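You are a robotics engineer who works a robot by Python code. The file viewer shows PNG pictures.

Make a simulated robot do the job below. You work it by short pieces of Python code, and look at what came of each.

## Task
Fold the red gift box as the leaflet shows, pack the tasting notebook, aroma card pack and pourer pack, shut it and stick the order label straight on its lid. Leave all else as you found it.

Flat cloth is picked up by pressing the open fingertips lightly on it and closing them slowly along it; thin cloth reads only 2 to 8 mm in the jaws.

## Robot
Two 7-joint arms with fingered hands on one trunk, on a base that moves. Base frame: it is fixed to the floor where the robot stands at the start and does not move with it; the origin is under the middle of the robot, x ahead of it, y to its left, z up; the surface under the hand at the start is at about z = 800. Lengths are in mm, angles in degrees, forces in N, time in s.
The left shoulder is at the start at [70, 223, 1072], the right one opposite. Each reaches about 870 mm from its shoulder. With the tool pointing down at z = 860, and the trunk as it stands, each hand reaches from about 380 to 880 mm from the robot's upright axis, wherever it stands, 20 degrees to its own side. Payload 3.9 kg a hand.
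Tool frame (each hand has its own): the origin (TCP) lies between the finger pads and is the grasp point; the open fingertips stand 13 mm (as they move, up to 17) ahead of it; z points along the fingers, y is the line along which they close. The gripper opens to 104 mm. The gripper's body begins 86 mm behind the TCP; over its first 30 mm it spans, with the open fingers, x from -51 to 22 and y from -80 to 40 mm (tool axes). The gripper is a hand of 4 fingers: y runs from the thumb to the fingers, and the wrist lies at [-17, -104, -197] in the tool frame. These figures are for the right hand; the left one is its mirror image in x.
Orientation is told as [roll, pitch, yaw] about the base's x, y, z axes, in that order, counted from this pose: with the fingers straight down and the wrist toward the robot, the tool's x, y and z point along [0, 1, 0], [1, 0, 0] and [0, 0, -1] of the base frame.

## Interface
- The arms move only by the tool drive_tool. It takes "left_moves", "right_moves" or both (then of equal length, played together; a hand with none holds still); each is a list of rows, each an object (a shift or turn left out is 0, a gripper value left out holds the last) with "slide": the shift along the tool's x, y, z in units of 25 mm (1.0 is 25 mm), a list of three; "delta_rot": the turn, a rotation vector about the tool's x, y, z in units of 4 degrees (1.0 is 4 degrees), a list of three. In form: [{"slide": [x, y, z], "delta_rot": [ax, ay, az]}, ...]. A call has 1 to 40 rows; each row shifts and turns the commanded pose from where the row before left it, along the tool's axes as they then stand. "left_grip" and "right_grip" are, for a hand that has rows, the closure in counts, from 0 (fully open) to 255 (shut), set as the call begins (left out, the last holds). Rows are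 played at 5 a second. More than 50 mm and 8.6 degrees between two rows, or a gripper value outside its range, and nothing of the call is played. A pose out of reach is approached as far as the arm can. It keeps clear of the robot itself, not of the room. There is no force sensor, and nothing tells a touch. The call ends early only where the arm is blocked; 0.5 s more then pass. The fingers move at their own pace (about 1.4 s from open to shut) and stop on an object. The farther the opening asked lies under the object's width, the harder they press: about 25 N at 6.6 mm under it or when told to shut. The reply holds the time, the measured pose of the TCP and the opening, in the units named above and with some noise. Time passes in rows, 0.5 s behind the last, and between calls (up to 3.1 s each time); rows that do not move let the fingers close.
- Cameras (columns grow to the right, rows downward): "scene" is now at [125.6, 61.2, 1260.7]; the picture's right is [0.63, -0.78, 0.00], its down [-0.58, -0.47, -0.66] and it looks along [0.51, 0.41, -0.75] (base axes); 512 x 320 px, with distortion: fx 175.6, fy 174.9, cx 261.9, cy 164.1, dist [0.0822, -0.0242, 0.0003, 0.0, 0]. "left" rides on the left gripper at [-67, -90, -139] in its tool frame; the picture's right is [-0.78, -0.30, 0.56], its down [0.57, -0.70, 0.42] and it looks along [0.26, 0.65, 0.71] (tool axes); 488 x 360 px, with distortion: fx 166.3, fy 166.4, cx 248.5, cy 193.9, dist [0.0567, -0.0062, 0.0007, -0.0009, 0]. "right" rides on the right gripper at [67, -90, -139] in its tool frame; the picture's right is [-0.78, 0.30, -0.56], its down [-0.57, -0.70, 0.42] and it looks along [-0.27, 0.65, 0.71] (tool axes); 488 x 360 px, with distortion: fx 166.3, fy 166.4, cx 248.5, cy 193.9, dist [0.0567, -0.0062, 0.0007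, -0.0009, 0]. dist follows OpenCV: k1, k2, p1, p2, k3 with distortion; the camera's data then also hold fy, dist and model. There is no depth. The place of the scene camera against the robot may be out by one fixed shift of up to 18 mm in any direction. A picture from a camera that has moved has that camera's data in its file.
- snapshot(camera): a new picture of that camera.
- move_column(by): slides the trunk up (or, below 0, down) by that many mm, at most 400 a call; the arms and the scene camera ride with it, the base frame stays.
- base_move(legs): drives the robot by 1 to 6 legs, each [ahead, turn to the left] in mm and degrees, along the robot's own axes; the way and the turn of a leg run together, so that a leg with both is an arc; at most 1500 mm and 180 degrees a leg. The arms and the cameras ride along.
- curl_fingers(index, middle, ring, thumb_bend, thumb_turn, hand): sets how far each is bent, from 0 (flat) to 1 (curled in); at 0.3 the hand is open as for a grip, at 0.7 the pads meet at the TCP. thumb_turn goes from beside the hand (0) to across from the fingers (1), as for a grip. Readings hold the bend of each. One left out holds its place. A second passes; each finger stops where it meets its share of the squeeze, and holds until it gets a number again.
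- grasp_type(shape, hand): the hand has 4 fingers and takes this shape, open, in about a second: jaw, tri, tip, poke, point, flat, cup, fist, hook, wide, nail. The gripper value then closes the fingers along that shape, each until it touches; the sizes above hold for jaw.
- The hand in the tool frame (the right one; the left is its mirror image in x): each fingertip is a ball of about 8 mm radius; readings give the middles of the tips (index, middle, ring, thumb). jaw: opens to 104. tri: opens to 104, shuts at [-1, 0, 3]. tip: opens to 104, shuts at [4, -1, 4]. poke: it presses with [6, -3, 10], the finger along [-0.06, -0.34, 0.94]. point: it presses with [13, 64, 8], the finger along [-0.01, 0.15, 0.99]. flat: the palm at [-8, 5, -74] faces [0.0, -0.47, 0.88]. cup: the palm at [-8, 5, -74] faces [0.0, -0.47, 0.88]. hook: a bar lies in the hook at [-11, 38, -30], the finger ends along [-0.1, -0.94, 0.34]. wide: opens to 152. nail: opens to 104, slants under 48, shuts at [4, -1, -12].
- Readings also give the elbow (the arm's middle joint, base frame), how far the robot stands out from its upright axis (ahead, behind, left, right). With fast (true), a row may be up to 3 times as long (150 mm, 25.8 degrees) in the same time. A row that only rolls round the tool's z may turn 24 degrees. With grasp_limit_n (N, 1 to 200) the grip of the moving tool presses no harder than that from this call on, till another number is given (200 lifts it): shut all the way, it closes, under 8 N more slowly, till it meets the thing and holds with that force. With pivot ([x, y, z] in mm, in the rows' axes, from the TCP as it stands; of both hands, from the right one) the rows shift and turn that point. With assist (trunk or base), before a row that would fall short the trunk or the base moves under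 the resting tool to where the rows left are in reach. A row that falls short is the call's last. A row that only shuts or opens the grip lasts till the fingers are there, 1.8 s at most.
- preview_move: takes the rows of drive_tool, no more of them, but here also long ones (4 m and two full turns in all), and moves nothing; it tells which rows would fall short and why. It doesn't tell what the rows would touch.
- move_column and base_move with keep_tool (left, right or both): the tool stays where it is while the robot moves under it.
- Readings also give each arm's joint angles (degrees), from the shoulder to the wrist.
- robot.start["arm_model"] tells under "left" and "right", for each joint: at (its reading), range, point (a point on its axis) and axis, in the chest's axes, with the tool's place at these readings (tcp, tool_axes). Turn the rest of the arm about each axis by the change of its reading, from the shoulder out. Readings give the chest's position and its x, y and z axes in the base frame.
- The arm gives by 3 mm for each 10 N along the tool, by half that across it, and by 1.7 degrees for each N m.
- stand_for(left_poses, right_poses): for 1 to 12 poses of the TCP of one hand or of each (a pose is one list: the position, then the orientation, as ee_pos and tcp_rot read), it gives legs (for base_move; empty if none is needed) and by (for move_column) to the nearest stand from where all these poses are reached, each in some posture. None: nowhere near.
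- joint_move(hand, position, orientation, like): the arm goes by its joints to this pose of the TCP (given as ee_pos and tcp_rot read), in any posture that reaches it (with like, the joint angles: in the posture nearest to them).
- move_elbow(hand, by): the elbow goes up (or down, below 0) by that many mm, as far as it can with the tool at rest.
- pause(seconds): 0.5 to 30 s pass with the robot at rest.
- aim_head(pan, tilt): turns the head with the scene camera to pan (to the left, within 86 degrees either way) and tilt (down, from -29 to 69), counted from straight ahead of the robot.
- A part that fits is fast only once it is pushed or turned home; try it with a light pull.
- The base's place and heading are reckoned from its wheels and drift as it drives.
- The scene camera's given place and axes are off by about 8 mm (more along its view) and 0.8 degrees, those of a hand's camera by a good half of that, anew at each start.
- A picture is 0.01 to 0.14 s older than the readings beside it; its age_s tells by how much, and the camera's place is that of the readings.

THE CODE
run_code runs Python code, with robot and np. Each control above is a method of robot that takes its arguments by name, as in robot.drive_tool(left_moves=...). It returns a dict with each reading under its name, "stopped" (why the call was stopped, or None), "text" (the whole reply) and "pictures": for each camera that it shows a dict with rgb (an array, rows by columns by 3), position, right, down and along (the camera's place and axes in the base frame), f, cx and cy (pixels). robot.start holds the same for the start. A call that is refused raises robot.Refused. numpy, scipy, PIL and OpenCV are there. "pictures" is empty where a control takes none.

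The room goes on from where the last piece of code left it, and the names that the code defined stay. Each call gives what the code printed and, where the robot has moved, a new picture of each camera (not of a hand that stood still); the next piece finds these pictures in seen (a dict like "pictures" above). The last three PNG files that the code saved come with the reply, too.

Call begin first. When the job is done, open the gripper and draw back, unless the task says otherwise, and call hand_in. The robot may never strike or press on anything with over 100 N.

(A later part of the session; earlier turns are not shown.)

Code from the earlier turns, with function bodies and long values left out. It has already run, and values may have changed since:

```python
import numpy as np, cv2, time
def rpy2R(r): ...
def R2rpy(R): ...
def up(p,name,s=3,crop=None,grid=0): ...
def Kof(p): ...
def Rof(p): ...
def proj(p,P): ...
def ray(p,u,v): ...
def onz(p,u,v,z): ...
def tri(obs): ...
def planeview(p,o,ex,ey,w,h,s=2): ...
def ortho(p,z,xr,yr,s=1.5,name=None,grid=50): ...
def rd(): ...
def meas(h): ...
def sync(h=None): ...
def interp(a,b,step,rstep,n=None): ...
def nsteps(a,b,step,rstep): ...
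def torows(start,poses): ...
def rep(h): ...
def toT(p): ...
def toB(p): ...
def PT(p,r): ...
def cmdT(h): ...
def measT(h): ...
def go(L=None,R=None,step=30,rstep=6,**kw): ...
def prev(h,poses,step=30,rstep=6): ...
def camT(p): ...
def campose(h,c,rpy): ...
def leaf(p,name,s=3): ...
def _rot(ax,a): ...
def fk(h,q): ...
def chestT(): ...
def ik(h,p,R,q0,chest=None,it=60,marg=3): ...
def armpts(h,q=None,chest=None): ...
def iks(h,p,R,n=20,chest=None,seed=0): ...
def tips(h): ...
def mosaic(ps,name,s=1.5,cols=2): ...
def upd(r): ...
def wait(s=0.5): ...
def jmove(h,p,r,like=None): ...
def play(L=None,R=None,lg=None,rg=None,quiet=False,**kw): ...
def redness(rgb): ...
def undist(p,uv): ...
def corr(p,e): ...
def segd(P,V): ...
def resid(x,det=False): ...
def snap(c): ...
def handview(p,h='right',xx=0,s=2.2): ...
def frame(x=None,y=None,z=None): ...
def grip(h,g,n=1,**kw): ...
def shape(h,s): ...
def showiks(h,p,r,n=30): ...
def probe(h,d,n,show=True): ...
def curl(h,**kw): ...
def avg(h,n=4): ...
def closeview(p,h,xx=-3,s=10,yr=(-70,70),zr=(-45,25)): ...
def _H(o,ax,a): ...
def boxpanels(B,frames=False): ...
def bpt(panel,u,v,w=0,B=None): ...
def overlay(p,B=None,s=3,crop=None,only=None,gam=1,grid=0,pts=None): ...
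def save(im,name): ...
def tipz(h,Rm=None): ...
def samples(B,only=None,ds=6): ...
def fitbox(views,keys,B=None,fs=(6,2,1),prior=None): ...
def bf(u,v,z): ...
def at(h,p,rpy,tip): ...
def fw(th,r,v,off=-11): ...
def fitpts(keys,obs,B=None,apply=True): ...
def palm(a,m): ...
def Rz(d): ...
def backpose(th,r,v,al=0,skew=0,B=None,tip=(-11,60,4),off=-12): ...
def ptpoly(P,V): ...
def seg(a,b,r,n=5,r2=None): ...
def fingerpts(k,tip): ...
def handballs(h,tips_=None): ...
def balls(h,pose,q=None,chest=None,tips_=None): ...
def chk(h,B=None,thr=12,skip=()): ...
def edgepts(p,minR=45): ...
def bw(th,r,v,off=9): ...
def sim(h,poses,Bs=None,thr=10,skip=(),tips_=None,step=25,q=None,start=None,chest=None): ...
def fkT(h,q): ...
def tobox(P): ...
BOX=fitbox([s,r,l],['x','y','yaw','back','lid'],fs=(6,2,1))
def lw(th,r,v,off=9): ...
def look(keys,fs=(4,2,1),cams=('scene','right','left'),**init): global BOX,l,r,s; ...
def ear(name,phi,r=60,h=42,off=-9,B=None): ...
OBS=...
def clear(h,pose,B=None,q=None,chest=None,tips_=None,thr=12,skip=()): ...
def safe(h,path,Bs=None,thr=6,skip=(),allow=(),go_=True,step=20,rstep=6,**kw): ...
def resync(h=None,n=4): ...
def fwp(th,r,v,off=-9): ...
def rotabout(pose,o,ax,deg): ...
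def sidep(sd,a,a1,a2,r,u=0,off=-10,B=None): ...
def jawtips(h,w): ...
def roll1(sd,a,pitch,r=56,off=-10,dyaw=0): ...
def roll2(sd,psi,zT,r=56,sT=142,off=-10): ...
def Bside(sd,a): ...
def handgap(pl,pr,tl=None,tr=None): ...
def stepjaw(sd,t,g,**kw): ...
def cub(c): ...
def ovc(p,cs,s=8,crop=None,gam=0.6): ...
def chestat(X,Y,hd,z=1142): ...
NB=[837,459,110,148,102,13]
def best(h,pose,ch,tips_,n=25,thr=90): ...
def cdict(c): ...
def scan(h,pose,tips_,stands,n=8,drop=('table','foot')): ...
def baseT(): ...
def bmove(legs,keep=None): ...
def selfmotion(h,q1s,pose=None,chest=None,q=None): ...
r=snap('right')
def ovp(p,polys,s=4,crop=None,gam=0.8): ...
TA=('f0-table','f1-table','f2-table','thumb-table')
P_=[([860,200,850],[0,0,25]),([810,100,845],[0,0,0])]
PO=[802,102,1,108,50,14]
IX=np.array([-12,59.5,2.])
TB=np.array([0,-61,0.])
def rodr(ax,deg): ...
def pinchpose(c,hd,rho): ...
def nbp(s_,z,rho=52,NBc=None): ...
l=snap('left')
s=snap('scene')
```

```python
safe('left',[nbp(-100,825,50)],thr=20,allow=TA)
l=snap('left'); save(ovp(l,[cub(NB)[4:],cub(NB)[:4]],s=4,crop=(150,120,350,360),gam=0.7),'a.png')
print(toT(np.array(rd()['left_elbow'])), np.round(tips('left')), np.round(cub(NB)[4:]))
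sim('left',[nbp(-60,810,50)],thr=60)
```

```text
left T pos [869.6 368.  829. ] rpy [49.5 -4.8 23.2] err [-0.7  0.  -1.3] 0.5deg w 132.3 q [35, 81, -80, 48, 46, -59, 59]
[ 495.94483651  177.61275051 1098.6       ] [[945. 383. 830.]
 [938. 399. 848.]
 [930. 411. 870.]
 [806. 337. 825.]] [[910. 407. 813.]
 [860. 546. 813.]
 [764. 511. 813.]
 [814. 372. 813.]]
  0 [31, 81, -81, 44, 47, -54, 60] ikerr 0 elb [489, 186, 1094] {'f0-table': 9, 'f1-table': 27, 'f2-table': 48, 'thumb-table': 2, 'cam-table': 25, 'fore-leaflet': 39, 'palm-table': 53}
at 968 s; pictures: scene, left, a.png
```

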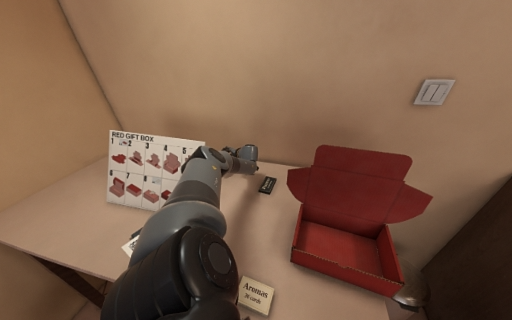

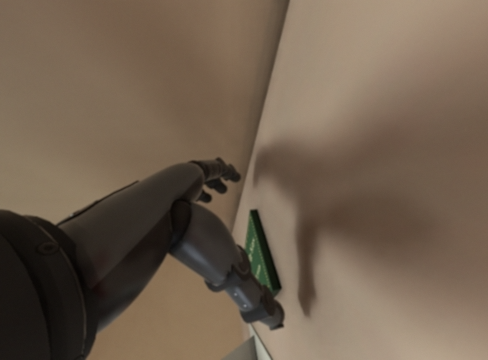

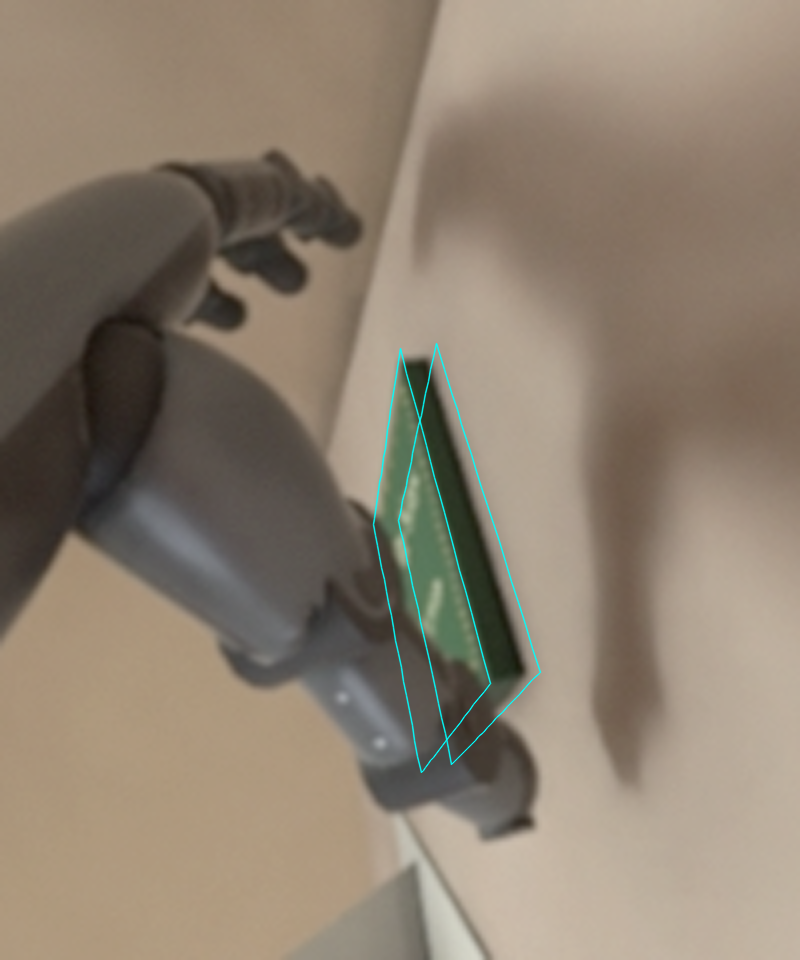

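```python
go(L=[nbp(-55,818,50),nbp(-55,810,50)],step=8)
grip('left',115,grasp_limit_n=12); wait(0.8); rep('left'); print(np.round(tips('left'),1).tolist(),rd()['left_fingertips'])
l=snap('left'); save(ovp(l,[cub(NB)[4:],cub(NB)[:4]],s=4,crop=(150,120,350,360),gam=0.7),'a.png')
```

```text
left T pos [855.3 410.  814.3] rpy [49.6 -4.9 23. ] err [ 0.4 -0.3 -1. ] 0.3deg w 132.3 q [30, 82, -80, 45, 47, -53, 60]
left T pos [853.4 409.7 813.5] rpy [49.6 -4.8 23. ] err [-1.5 -0.6 -1.8] 0.3deg w 84.1 q [30, 82, -80, 45, 47, -53, 60]
[[909.0, 426.7, 806.8], [892.8, 437.3, 823.4], [884.8, 447.5, 842.8], [798.5, 387.8, 807.9]] [[-12.7, 57.1, 2.8], [11.0, 47.8, 3.8], [34.1, 46.0, 0.6], [0.4, -59.3, 1.4]]
at 972 s; pictures: scene, left, a.png
```

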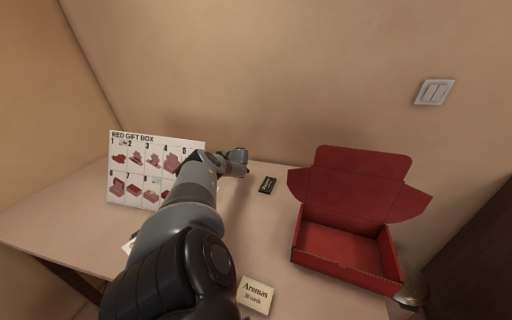

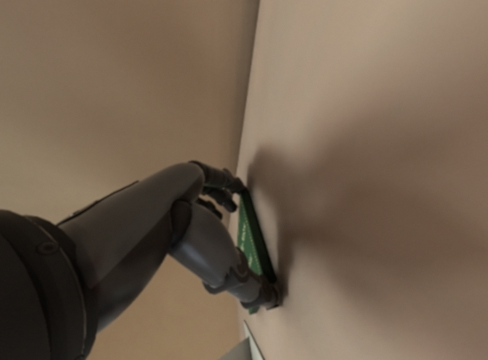

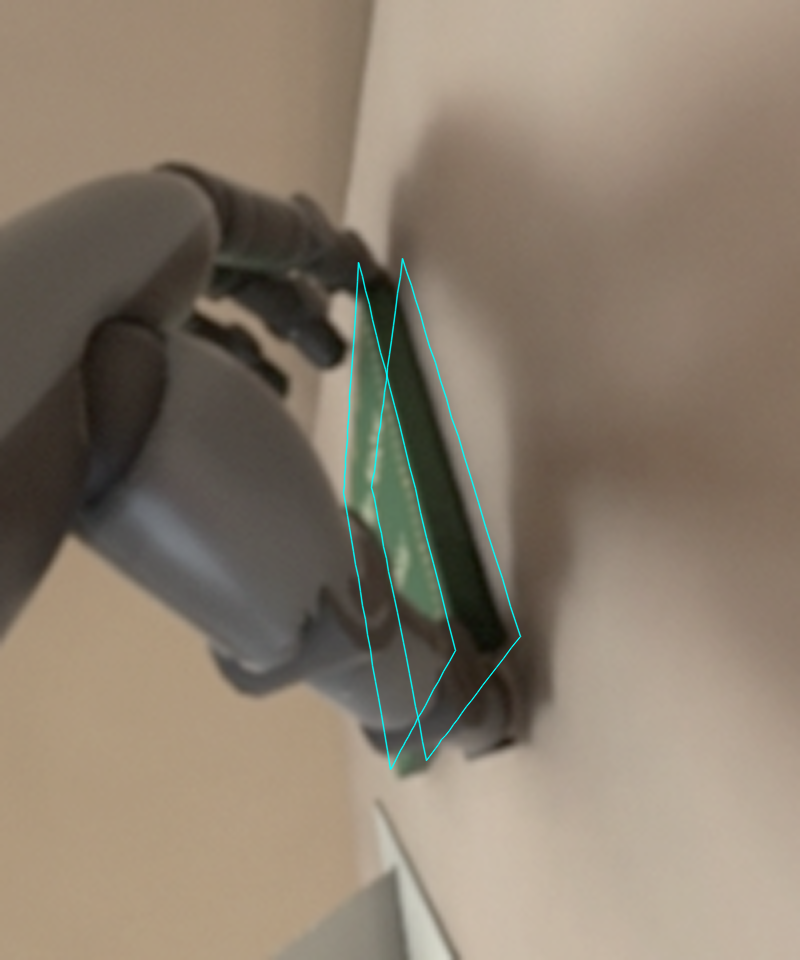

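```python
P_=[pinchpose([856,407,813],20,50),pinchpose([870,330,813],20,48),pinchpose([880,260,813],20,45),pinchpose([884,205,813],20,45)]
sim('left',P_,thr=40,skip=('table',))
go(L=P_[:2],step=10); l=snap('left'); print(rd()['left_fingertips']); up(l,'a.png',s=2)
```

```text
0 [30, 82, -80, 45, 47, -54, 60] ikerr 0 elb [487, 189, 1096] {'f0-table': 4, 'f1-table': 20, 'f2-table': 40, 'thumb-table': 4, 'cam-table': 28, 'fore-leaflet': 34}
  1 [35, 81, -79, 51, 45, -62, 62] ikerr 0 elb [497, 175, 1102] {'f0-table': 4, 'f1-table': 20, 'f2-table': 39, 'thumb-table': 4, 'cam-table': 29}
  2 [40, 78, -78, 55, 44, -68, 64] ikerr 0 elb [506, 158, 1101] {'f0-table': 4, 'f1-table': 19, 'f2-table': 37, 'thumb-table': 3, 'cam-table': 36}
  3 [44, 74, -78, 55, 43, -74, 64] ikerr 0 elb [514, 136, 1094] {'f0-table': 4, 'f1-table': 19, 'f2-table': 37, 'thumb-table': 3}
left T pos [867.9 332.7 818.2] rpy [47.8 -4.8 23.1] err [-1.1 -0.5  0. ] 0.1deg w 96.8 q [37, 82, -82, 53, 46, -62, 63]
[[-12.1, 55.2, 3.0], [10.0, 47.6, 4.1], [34.1, 46.0, 0.6], [1.1, -59.8, -0.4]]
at 974 s; pictures: scene, left, a.png
```

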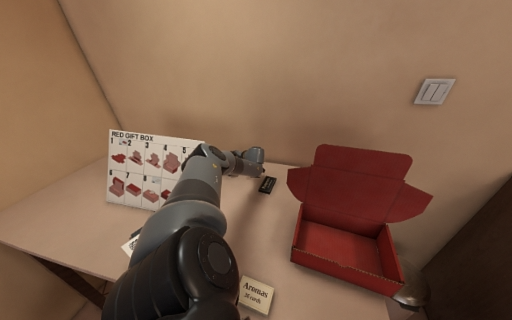

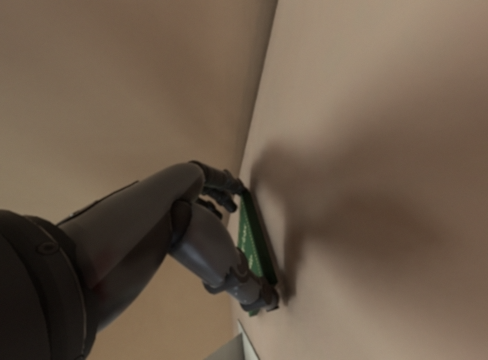

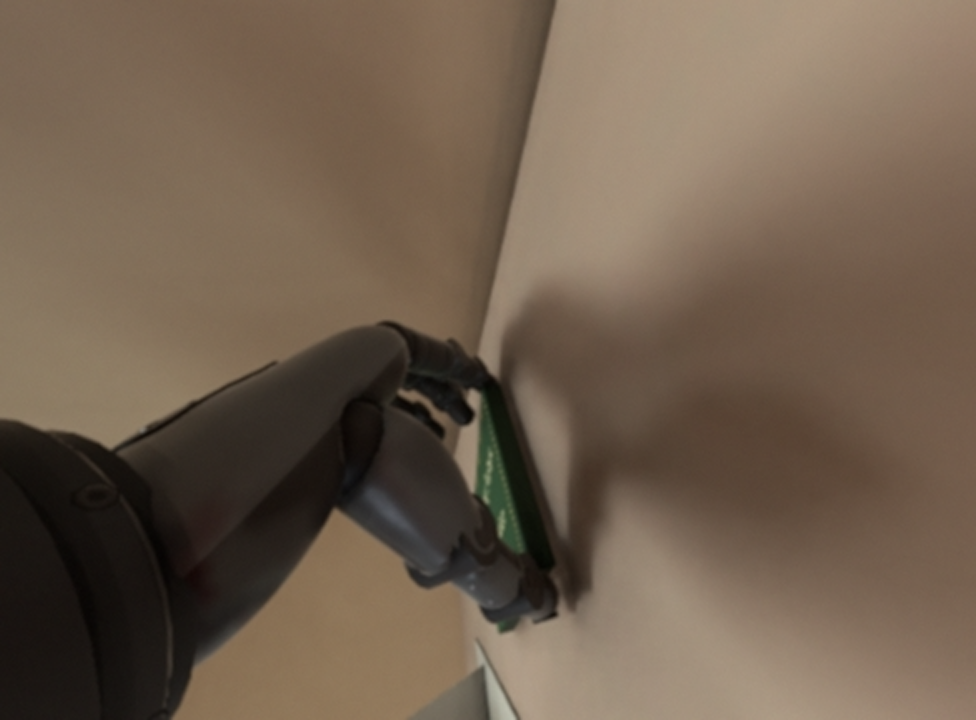

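```python
go(L=[pinchpose([880,260,813],20,46),pinchpose([884,195,813],20,46),pinchpose([884,195,810],20,46)],step=10); print(rd()['left_fingertips'])
grip('left',25); wait(0.6)
NB=[865,247,110,148,100,12]
safe('left',[pinchpose([884,195,860],20,40),([850,190,890],[10,0,22])],thr=15,allow=TA)
l=snap('left'); s=snap('scene'); save(ovp(l,[cub(NB)[4:],cub(NB)[:4]],s=3,crop=(100,100,400,360),gam=0.7),'a.png'); save(ovp(s,[OBS['leaflet'],cub(NB)[4:]],s=5,crop=(150,100,330,230)),'b.png')
```

```text
left T pos [882.3 198.7 814.1] rpy [45.9 -4.9 23.1] err [-0.6  0.3 -0.9] 0.2deg w 96.8 q [46, 73, -81, 55, 43, -75, 66]
[[-12.1, 55.2, 3.0], [10.0, 47.6, 4.1], [34.1, 46.0, 0.6], [1.1, -59.8, -0.4]]
left T pos [849.  189.3 890.6] rpy [ 9.7  0.  22.2] err [-1.  -0.7  0.6] 0.4deg w 137.1 q [36, 109, -70, 91, 64, -49, 78]
at 983 s; pictures: scene, left, a.png, b.png
```

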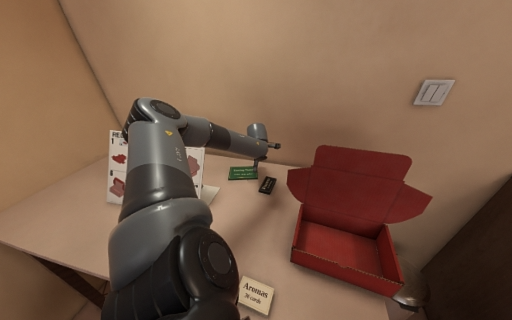

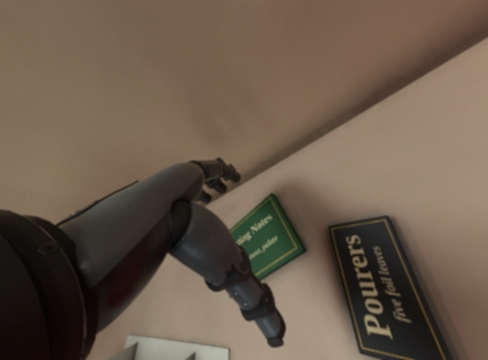

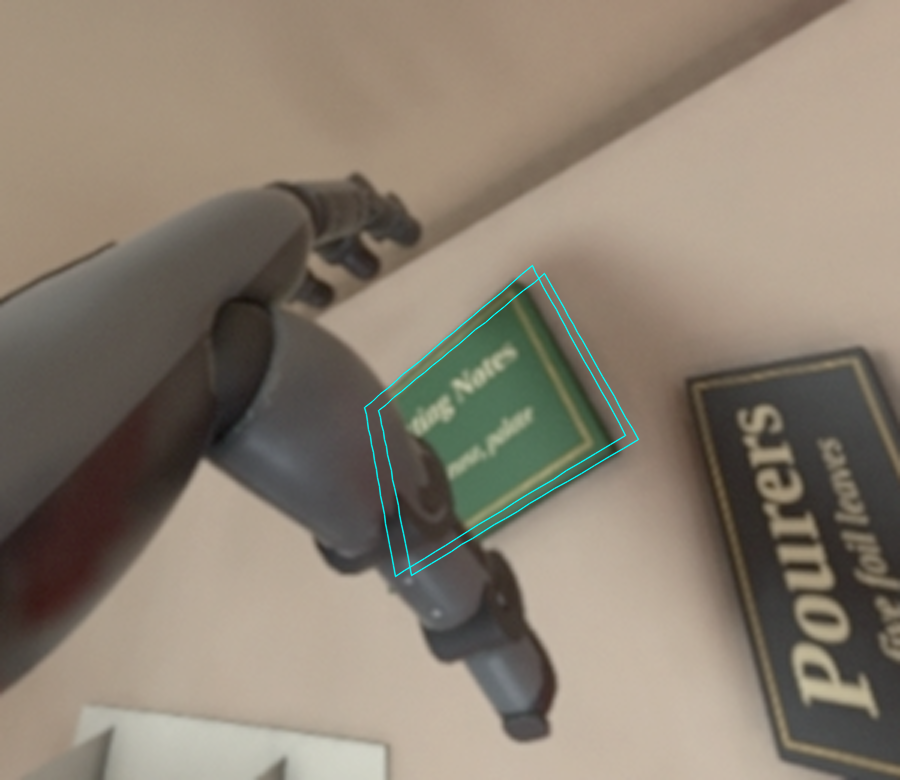

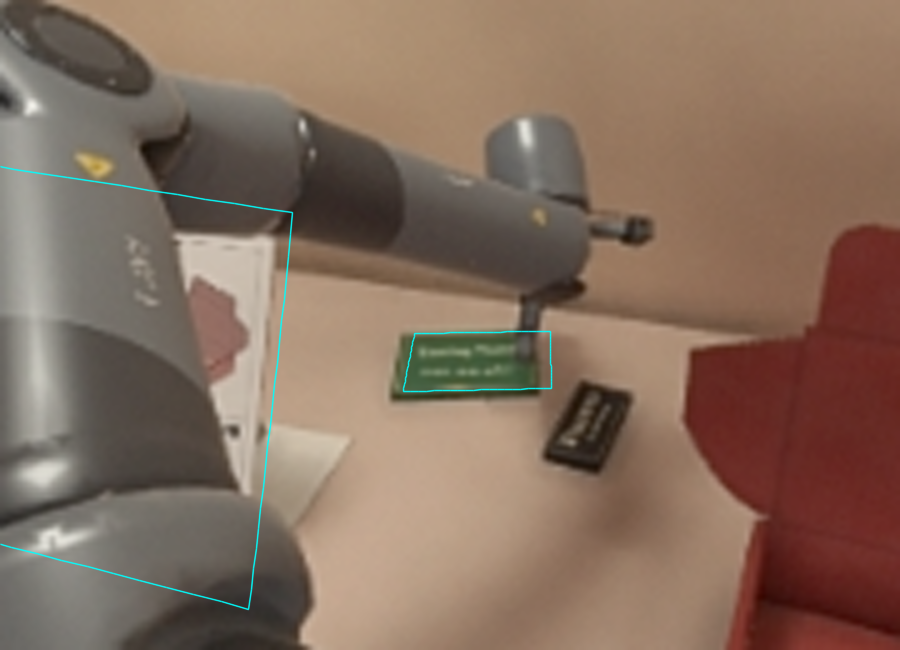

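```python
NB=[860,254,110,148,100,12]; save(ovc(l,[NB]),'a.png')
c=np.array([860,254,0])-np.array([np.cos(np.radians(110)),np.sin(np.radians(110)),0])*8
P_=[(c+[0,0,860],[0,0,20]),(c+[0,0,812],[0,0,20])]
sim('left',P_,thr=60,skip=('table',))
```

```text
0 [30, 109, -75, 82, 75, -28, 71] ikerr 0 elb [446, 235, 1219] {'f0-table': 60, 'f1-table': 59, 'thumb-table': 60, 'wrist-leaflet': 58, 'fore-leaflet': 51}
  1 [28, 103, -77, 78, 68, -24, 77] ikerr 0 elb [457, 231, 1191] {'f0-table': 12, 'f1-table': 11, 'f2-table': 14, 'thumb-table': 12, 'fore-leaflet': 43}
at 983 s; pictures: a.png
```

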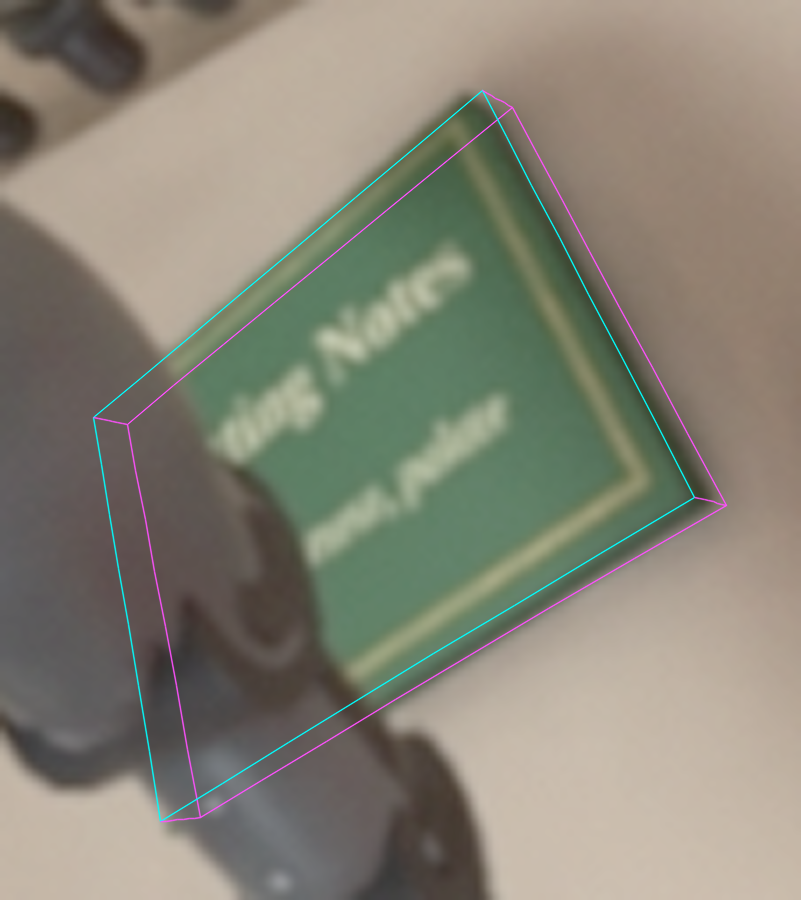

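```python
c=np.array([861,255,0])-np.array([np.cos(np.radians(110)),np.sin(np.radians(110)),0])*6
grip('left',40)
go(L=[(c+[0,0,860],[0,0,20]),(c+[0,0,825],[0,0,20])],step=15); go(L=(c+[0,0,810.5],[0,0,20]),step=6)
grip('left',110,grasp_limit_n=18); wait(0.8); rep('left'); print(np.round(tips('left'),1).tolist(),rd()['left_fingertips'])
go(L=(c+[0,0,835],[0,0,20]),step=6); wait(0.5); print(rd()['left_fingertips'])
l=snap('left'); up(l,'a.png',s=2)
```

```text
left T pos [862.9 248.7 825. ] rpy [ 0.1  0.  19.8] err [-0.2 -0.6  0. ] 0.2deg w 128.9 q [28, 104, -76, 79, 71, -25, 75]
left T pos [863.2 248.1 810. ] rpy [ 0.2 -0.1 19.8] err [ 0.1 -1.3 -0.5] 0.3deg w 128.9 q [27, 103, -76, 78, 68, -24, 77]
left T pos [861.6 248.7 811.9] rpy [ 0.1  0.1 20. ] err [-1.4 -0.6  1.4] 0.1deg w 103.2 q [27, 103, -76, 77, 69, -24, 76]
[[921.4, 256.7, 810.5], [911.4, 278.7, 808.5], [903.7, 301.5, 812.3], [805.7, 229.1, 810.8]] [[-13.0, 58.9, 1.3], [11.1, 57.0, 3.3], [35.2, 57.6, -0.4], [0.7, -59.3, 1.2]]
left T pos [863.2 248.6 833.5] rpy [ 0.1 -0.1 19.8] err [ 0.1 -0.7 -1.5] 0.2deg w 103.2 q [28, 106, -75, 80, 72, -26, 74]
[[-13.0, 58.9, 1.3], [11.1, 57.0, 3.3], [35.2, 57.6, -0.4], [-0.5, -59.9, 1.9]]
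at 991 s; pictures: scene, left, a.png
```

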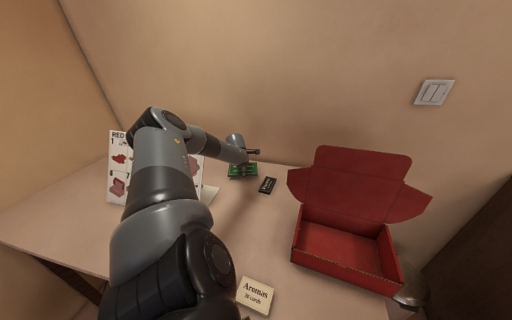

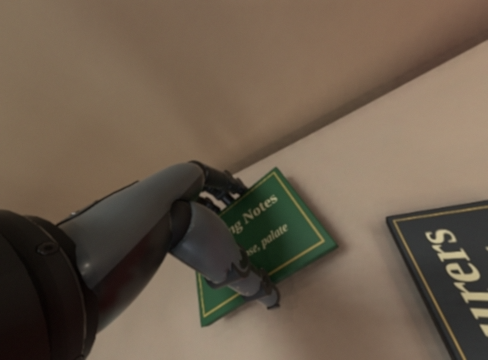

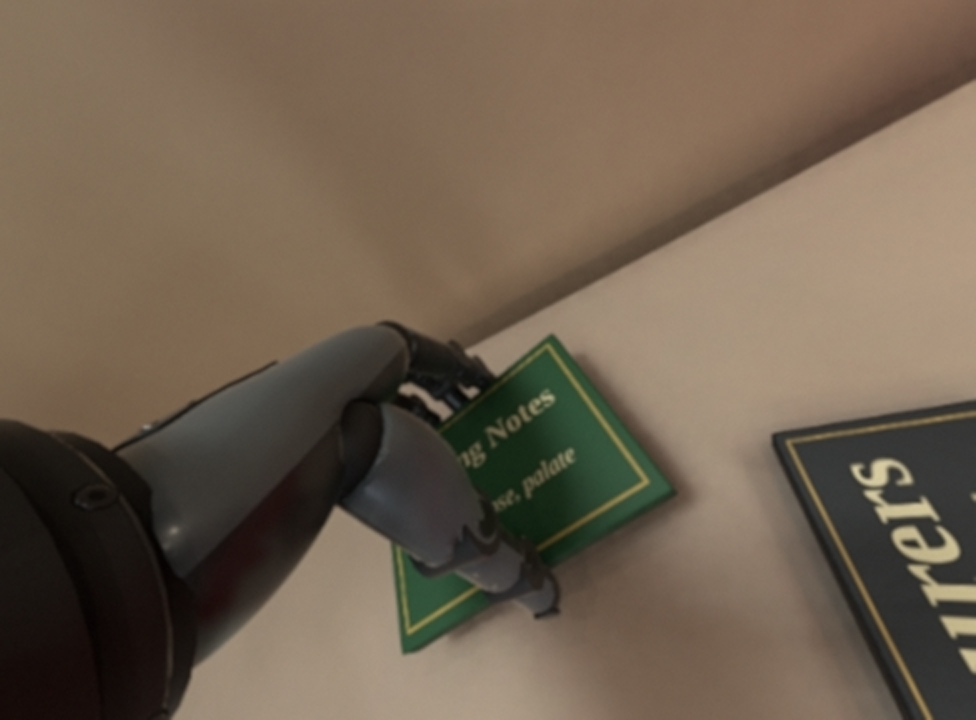

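```python
def inhand(h,c_rel,dims,dyaw=0):
    p,Rm=measT(h); a=R2rpy(Rm)[2]; P=p+Rm@np.array(c_rel,float)
    return [P[0],P[1],a+dyaw,dims[0],dims[1],dims[2],P[2]-dims[2]]
save(ovc(l,[inhand('left',[6,-1,-1],(148,101,12),90)]),'a.png')
go(L=([815,170,845],[0,0,5]),step=15)
b=baseT(); Rb=Rz(b[2]); pr=np.array([b[0],b[1],0])+Rb@np.array([470,-400,980]); print(pr)
sim('right',[(pr,[0,0,b[2]+10])],thr=50)
```

```text
left T pos [814.5 169.4 846.5] rpy [ 0.1 -0.2  5. ] err [-0.5 -0.6  1.5] 0.2deg w 101.5 q [25, 115, -74, 99, 55, -19, 84]
[ 130.95922313 -690.05000981  980.        ]
  0 [65, 126, -76, 135, 91, -35, 22] ikerr 0 elb [-251, -463, 1271] {}
at 993 s; pictures: scene, left, a.png
```

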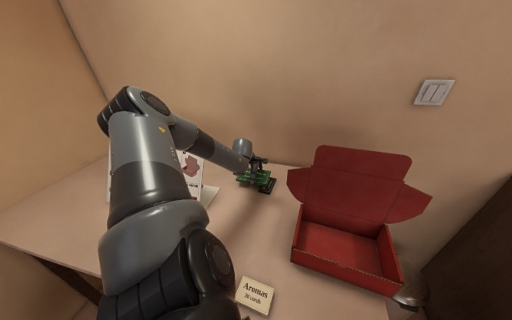

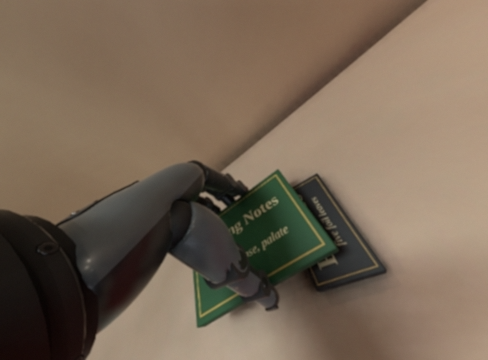

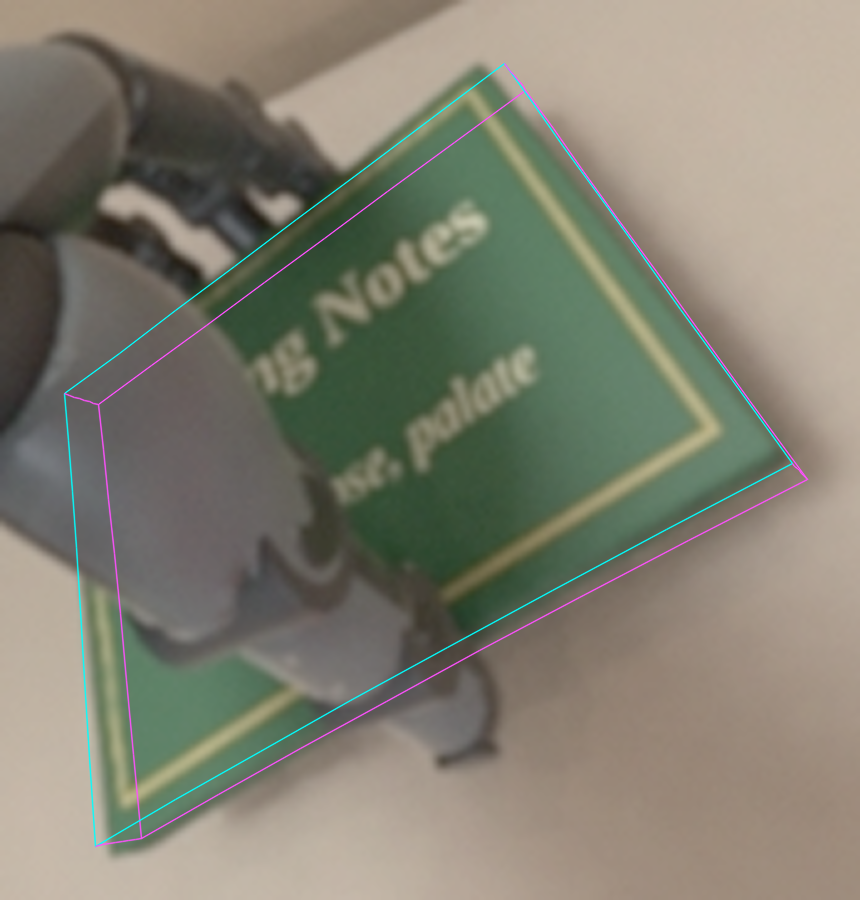

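```python
upd(robot.aim_head(pan=0,tilt=50)); sync()
b=baseT(); bmove([[0,-6-b[2]]],'left'); rep('left'); rep('right'); print(rd()['left_fingertips'])
P_=[([520,-400,970],[0,0,15]),([530,-520,950],[0,0,10])]
sim('right',P_,thr=50)
```

```text
base None [  40.7  -80.    -6.2 1143.1] False [ 61.  58. -70.  74.  54. -49.  54.]
left T pos [815.1 167.4 845.9] rpy [ 0.  -0.3  4.8] err [0. 0. 0.] 0.0deg w 102.3 q [61, 58, -70, 74, 54, -49, 54]
right T pos [ 534.1 -285.6  976.6] rpy [ 0.1  0.3 24.9] err [0. 0. 0.] 0.0deg w 111.1 q [70, 90, -70, 136, 71, -50, 42]
[[-12.7, 57.3, 3.5], [11.6, 57.0, 3.2], [34.1, 55.9, 0.4], [-0.1, -60.7, 1.5]]
  0 [66, 106, -71, 136, 76, -42, 36] ikerr 0 elb [109, -587, 1235] {}
  1 [63, 110, -75, 123, 89, -35, 17] ikerr 0 elb [91, -586, 1240] {}
at 1001 s; pictures: scene, right
```

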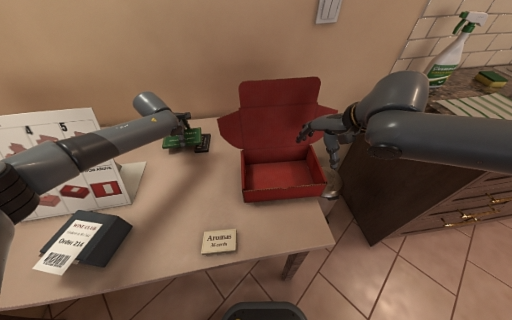

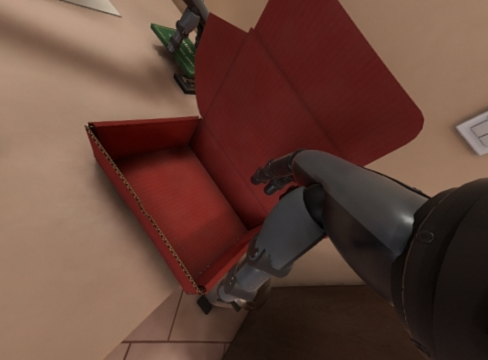

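```python
go(L=([720,160,850],[0,0,0]),step=15)
bmove([[-60,0]],'left')
safe('right',[([500,-380,970],[0,0,25]),([540,-470,950],[0,0,35])],thr=25)
look(('x','y','yaw','lid'),cams=('scene','right'))
print({k:round(float(BOX[k]),1) for k in ('x','y','yaw','lid')})
save(overlay(r,s=2.2,gam=0.7),'a.png'); save(overlay(s,s=5,crop=(190,60,350,210),gam=0.7),'b.png')
```

```text
left T pos [719.4 159.8 850.5] rpy [ 0.2 -0.4  0.1] err [-0.6 -0.2  0.5] 0.5deg w 102.4 q [51, 74, -67, 102, 47, -50, 63]
base None [ -18.1  -74.3   -6.3 1144.2] False [ 58.  64. -69.  86.  52. -49.  55.]
right T pos [ 540.3 -470.2  949. ] rpy [ 0.3 -0.1 35.3] err [ 0.3 -0.2 -1. ] 0.4deg w 111.1 q [64, 91, -66, 103, 110, -47, -20]
{'x': 574.0, 'y': -200.5, 'yaw': -0.1, 'lid': -3.8} median px 0.42 n 617
{'x': 574.0, 'y': -200.5, 'yaw': -0.1, 'lid': -3.8}
at 1008 s; pictures: scene, right, left, a.png, b.png
```

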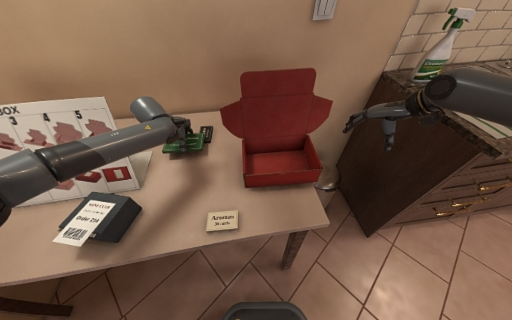

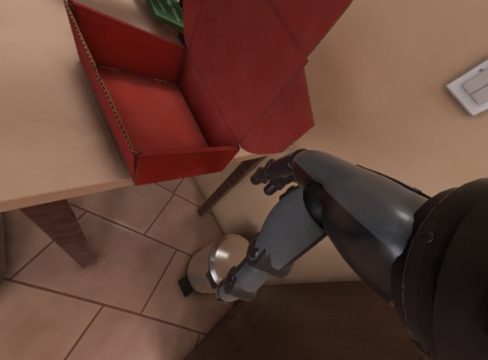

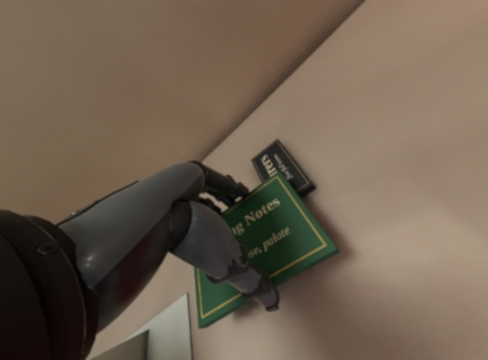

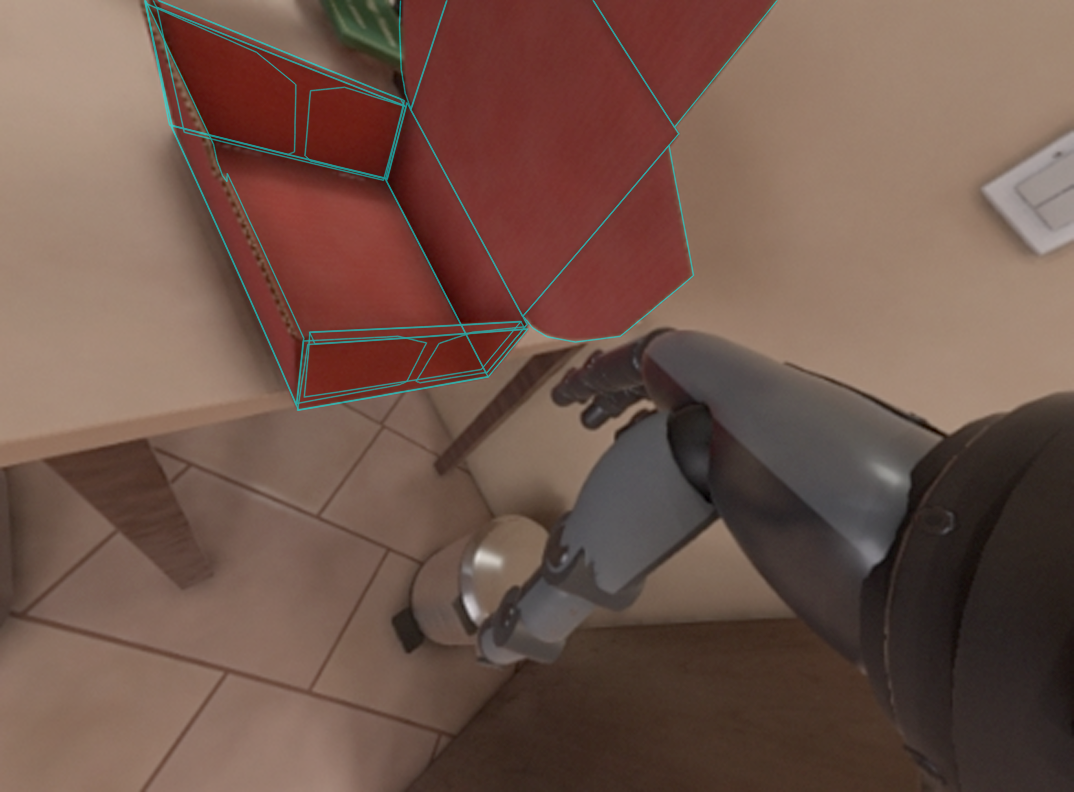

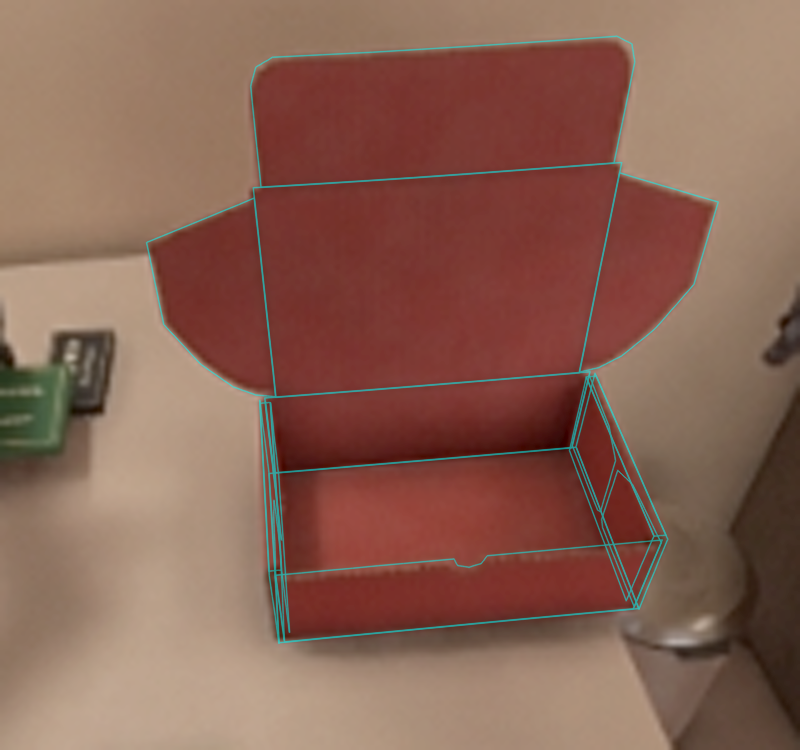

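```python
BOX['front']=86; yb=BOX['yaw']
P_=[([600,130,900],[0,0,0]),([555,40,935],[0,0,0]),(bf(-15,-6,935),[0,0,yb]),(bf(4,-6,900),[0,0,yb]),(bf(4,-6,860),[0,0,yb]),(bf(4,-6,814),[0,0,yb])]
sim('left',P_,thr=30,skip=('table','floor'))
print(prev('left',P_)[:80])
```

```text
0 [52, 83, -65, 120, 47, -58, 71] ikerr 0 elb [242, 384, 1151] {}
  1 [58, 75, -64, 129, 46, -74, 81] ikerr 0 elb [275, 361, 1142] {}
  2 [76, 30, -73, 100, 43, -89, 91] ikerr 0 elb [381, 153, 1109] {}
  3 [74, 28, -76, 95, 41, -84, 91] ikerr 0 elb [378, 148, 1096] {'f0-lid': 18, 'f1-lid': 16, 'f2-lid': 18, 'f0-back': 20, 'f1-back': 20, 'f2-back': 21}
  4 [71, 27, -79, 93, 37, -81, 92] ikerr 0 elb [374, 146, 1079] {'f0-back': 17, 'f0-lid': 18, 'f1-back': 14, 'f1-lid': 13, 'f2-back': 17, 'f2-lid': 18, 'thumb-front': 25}
  5 [68, 24, -83, 89, 34, -77, 94] ikerr 0 elb [368, 141, 1060] {'f0-base': 1, 'f0-back': 16, 'f0-lid': 28, 'f0-table': 3, 'f1-base': 1, 'f1-back': 11, 'f1-lid': 12, 'f1-table': 3, 'f2-base': 3, 'f2-back': 16, 'f2-lid': 23, 'f2-table': 5, 'thumb-base': 2, 'thumb-front': 22, 'thumb-table': 4}
every row is in reach
left fingertips at the last pose, as now bent (base frame)
at 1008 s; pictures: scene
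```

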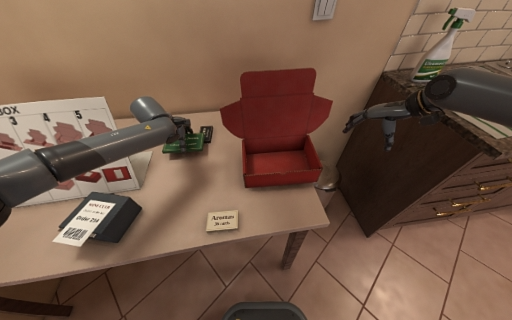

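```python
P_=[([600,130,900],[0,0,0]),([555,40,925],[0,0,0]),(bf(-12,-6,925),[0,0,yb]),(bf(0,-6,895),[0,0,yb])]
go(L=P_,step=20); print(rd()['left_fingertips'])
l=snap('left'); r=snap('right'); save(overlay(l,s=2.2,gam=0.7),'a.png'); save(overlay(r,s=3,crop=(40,0,340,240),gam=0.7),'b.png')
```

```text
left T pos [ 572.8 -207.   895.6] rpy [ 0.1 -0.2 -0. ] err [-1.2 -0.5  0.6] 0.3deg w 86.4 q [73, 28, -76, 96, 40, -85, 91]
[[-11.0, 50.6, 4.3], [10.6, 51.4, 4.1], [34.3, 50.9, 0.2], [0.9, -52.7, 2.9]]
at 1015 s; pictures: scene, left, a.png, b.png
```

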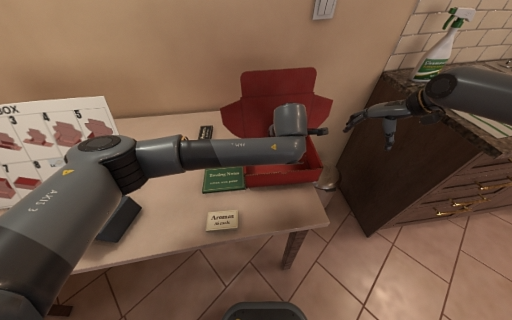

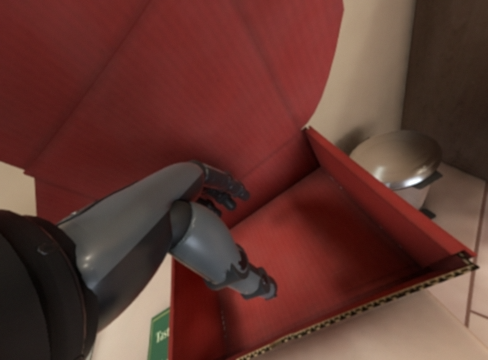

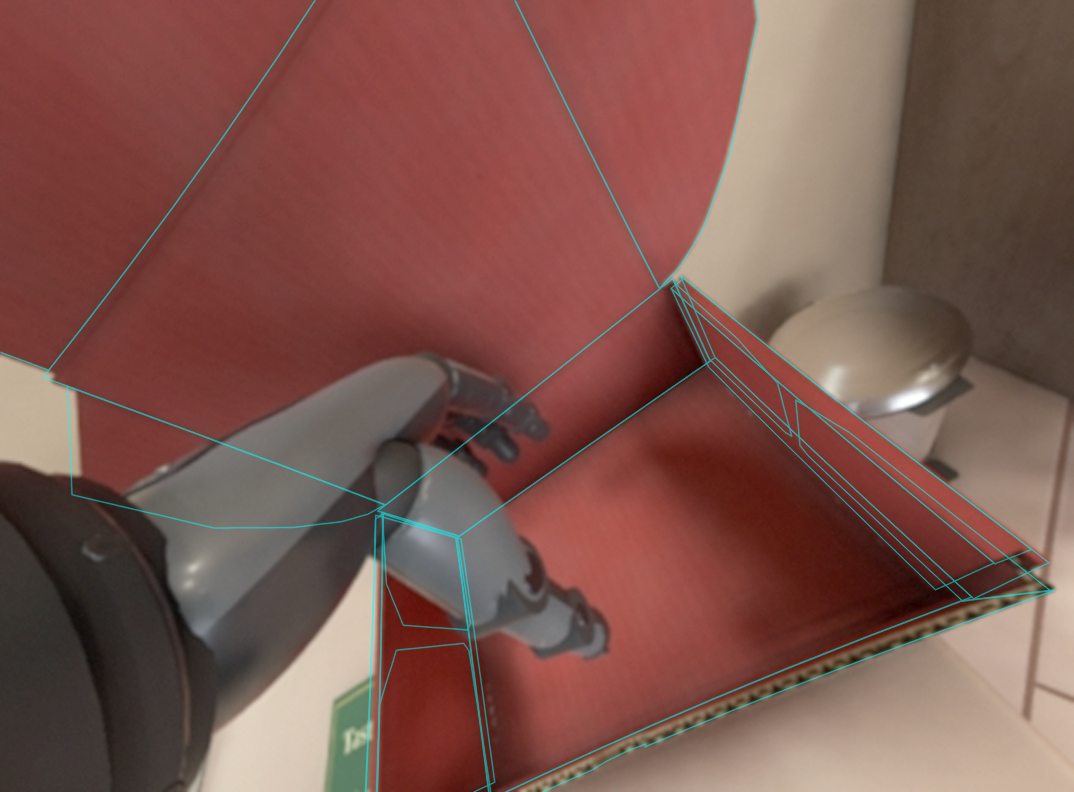

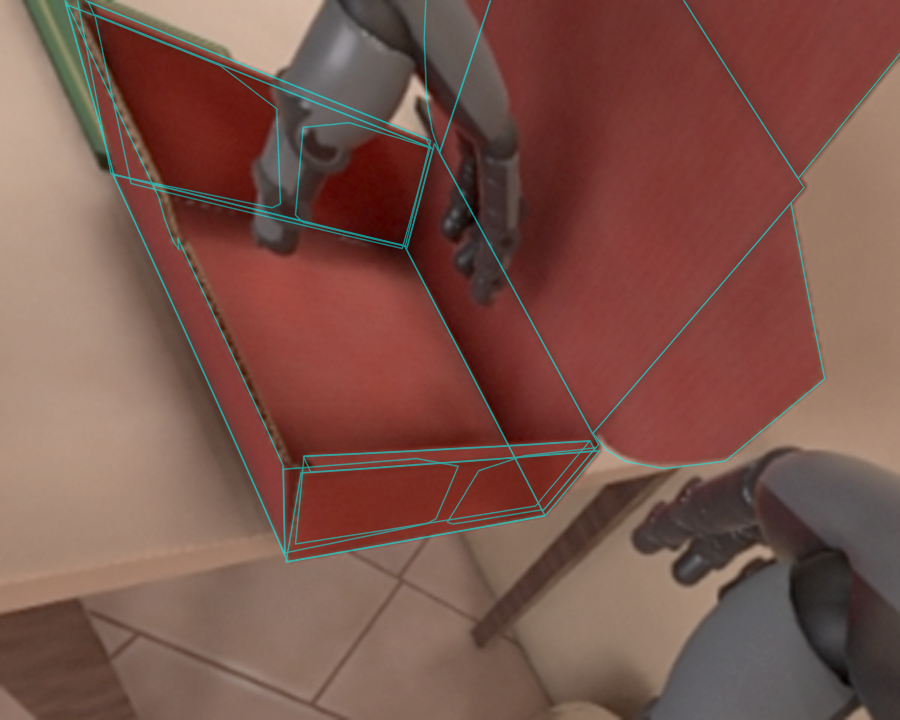

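```python
grip('left',40)
safe('left',[(bf(-15,-6,930),[0,0,yb]),([540,-90,935],[0,0,-15])],thr=10)
l=snap('left'); s=snap('scene'); r=snap('right')
ortho(l,812,(400,700),(-150,200),s=2.5,name='a.png'); ortho(s,812,(400,700),(-150,200),s=2.5,name='b.png')
```

```text
left T pos [537.9 -90.1 935.9] rpy [ -0.1  -0.4 -14.8] err [-2.1 -0.1  0.9] 0.5deg w 127.3 q [66, 56, -69, 124, 44, -77, 76]
at 1018 s; pictures: scene, left, a.png, b.png
```

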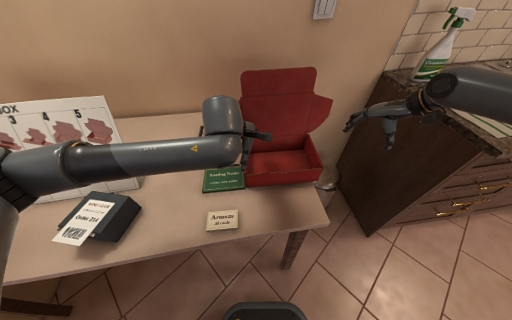

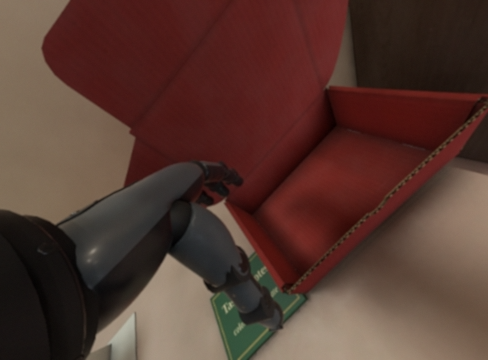

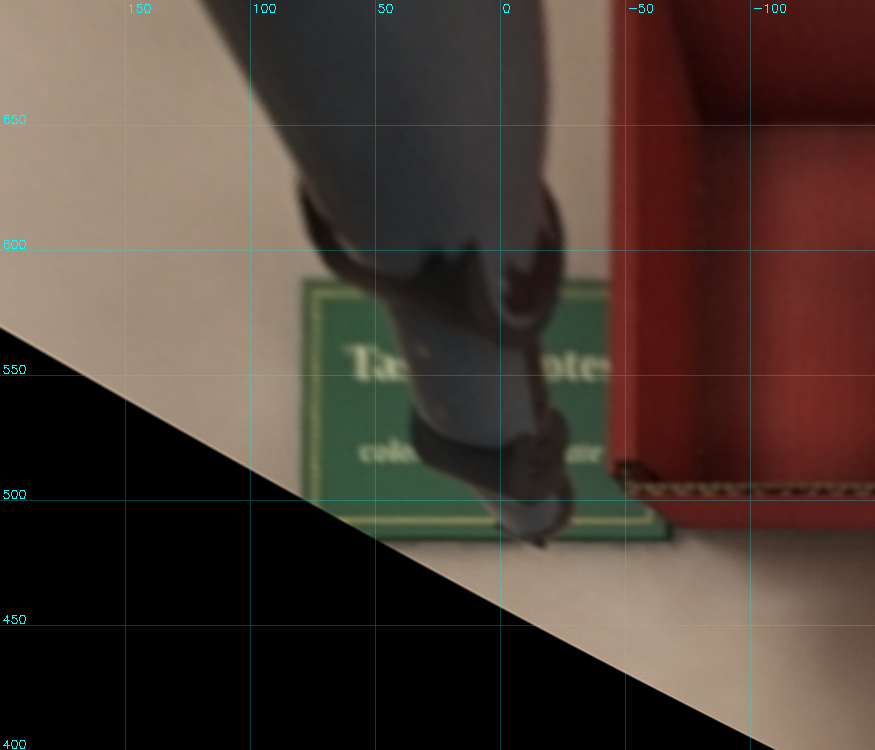

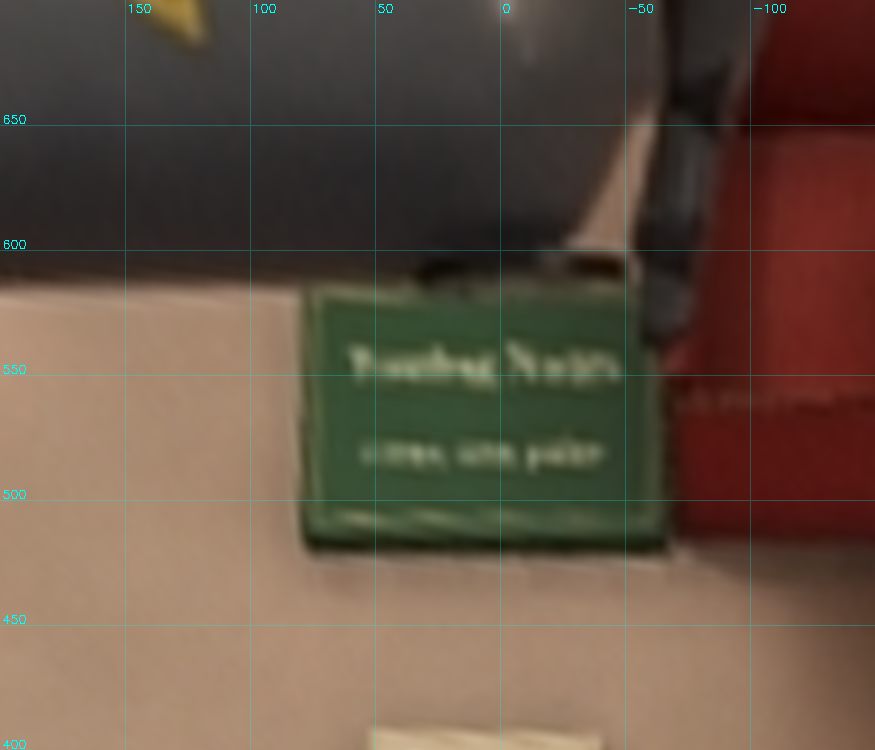

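```python
NB=[536.5,5,90,146,103,11]
P_=[([537,0,900],[0,0,0]),([537,0,825],[0,0,0])]
safe('left',P_,thr=15,allow=TA)
go(L=([537,0,808],[0,-1,0]),step=6); print(np.round(tips('left'),1).tolist())
grip('left',115,grasp_limit_n=20); wait(0.8); rep('left'); print(np.round(tips('left'),1).tolist(),rd()['left_fingertips'])
l0=snap('left')
go(L=([537,4,822],[0,-1,0]),step=5); print(rd()['left_fingertips'])
l=snap('left'); wait(2); l3=snap('left')
for p_,n_ in((l0,'a'),(l,'b'),(l3,'c')): up(p_,n_+'.png',s=4,crop=(180,140,370,350))
```

```text
left T pos [536.8  -1.2 824. ] rpy [-0.1 -0.2 -0. ] err [-0.2 -1.2 -1. ] 0.2deg w 127.3 q [51, 62, -75, 122, 27, -72, 90]
left T pos [536.4  -1.  807.8] rpy [-0.1 -0.9 -0. ] err [-0.6 -1.  -0.2] 0.1deg w 127.3 q [49, 61, -76, 121, 23, -71, 91]
[[606.3, -14.3, 811.7], [608.0, 10.0, 812.5], [608.2, 34.2, 815.9], [465.5, -0.2, 811.2]]
left T pos [538.2  -1.4 810.9] rpy [-0.1 -1.6  0.1] err [ 1.2 -1.4  2.9] 0.6deg w 98.2 q [50, 61, -76, 121, 23, -71, 91]
[[593.3, -13.2, 809.6], [593.8, 9.3, 807.8], [593.9, 33.0, 811.6], [475.5, -1.5, 809.8]] [[-11.9, 55.1, 2.9], [10.6, 55.5, 4.6], [34.3, 55.8, 0.8], [0.0, -62.7, -0.7]]
left T pos [536.9   3.3 819.9] rpy [-0.1 -1.  -0. ] err [-0.1 -0.7 -2.1] 0.1deg w 98.3 q [50, 63, -75, 123, 25, -72, 90]
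[[-11.9, 55.1, 2.9], [11.3, 54.8, 4.2], [34.3, 55.8, 0.8], [0.0, -62.7, -0.7]]
at 1026 s; pictures: scene, left, a.png, b.png, c.png
```

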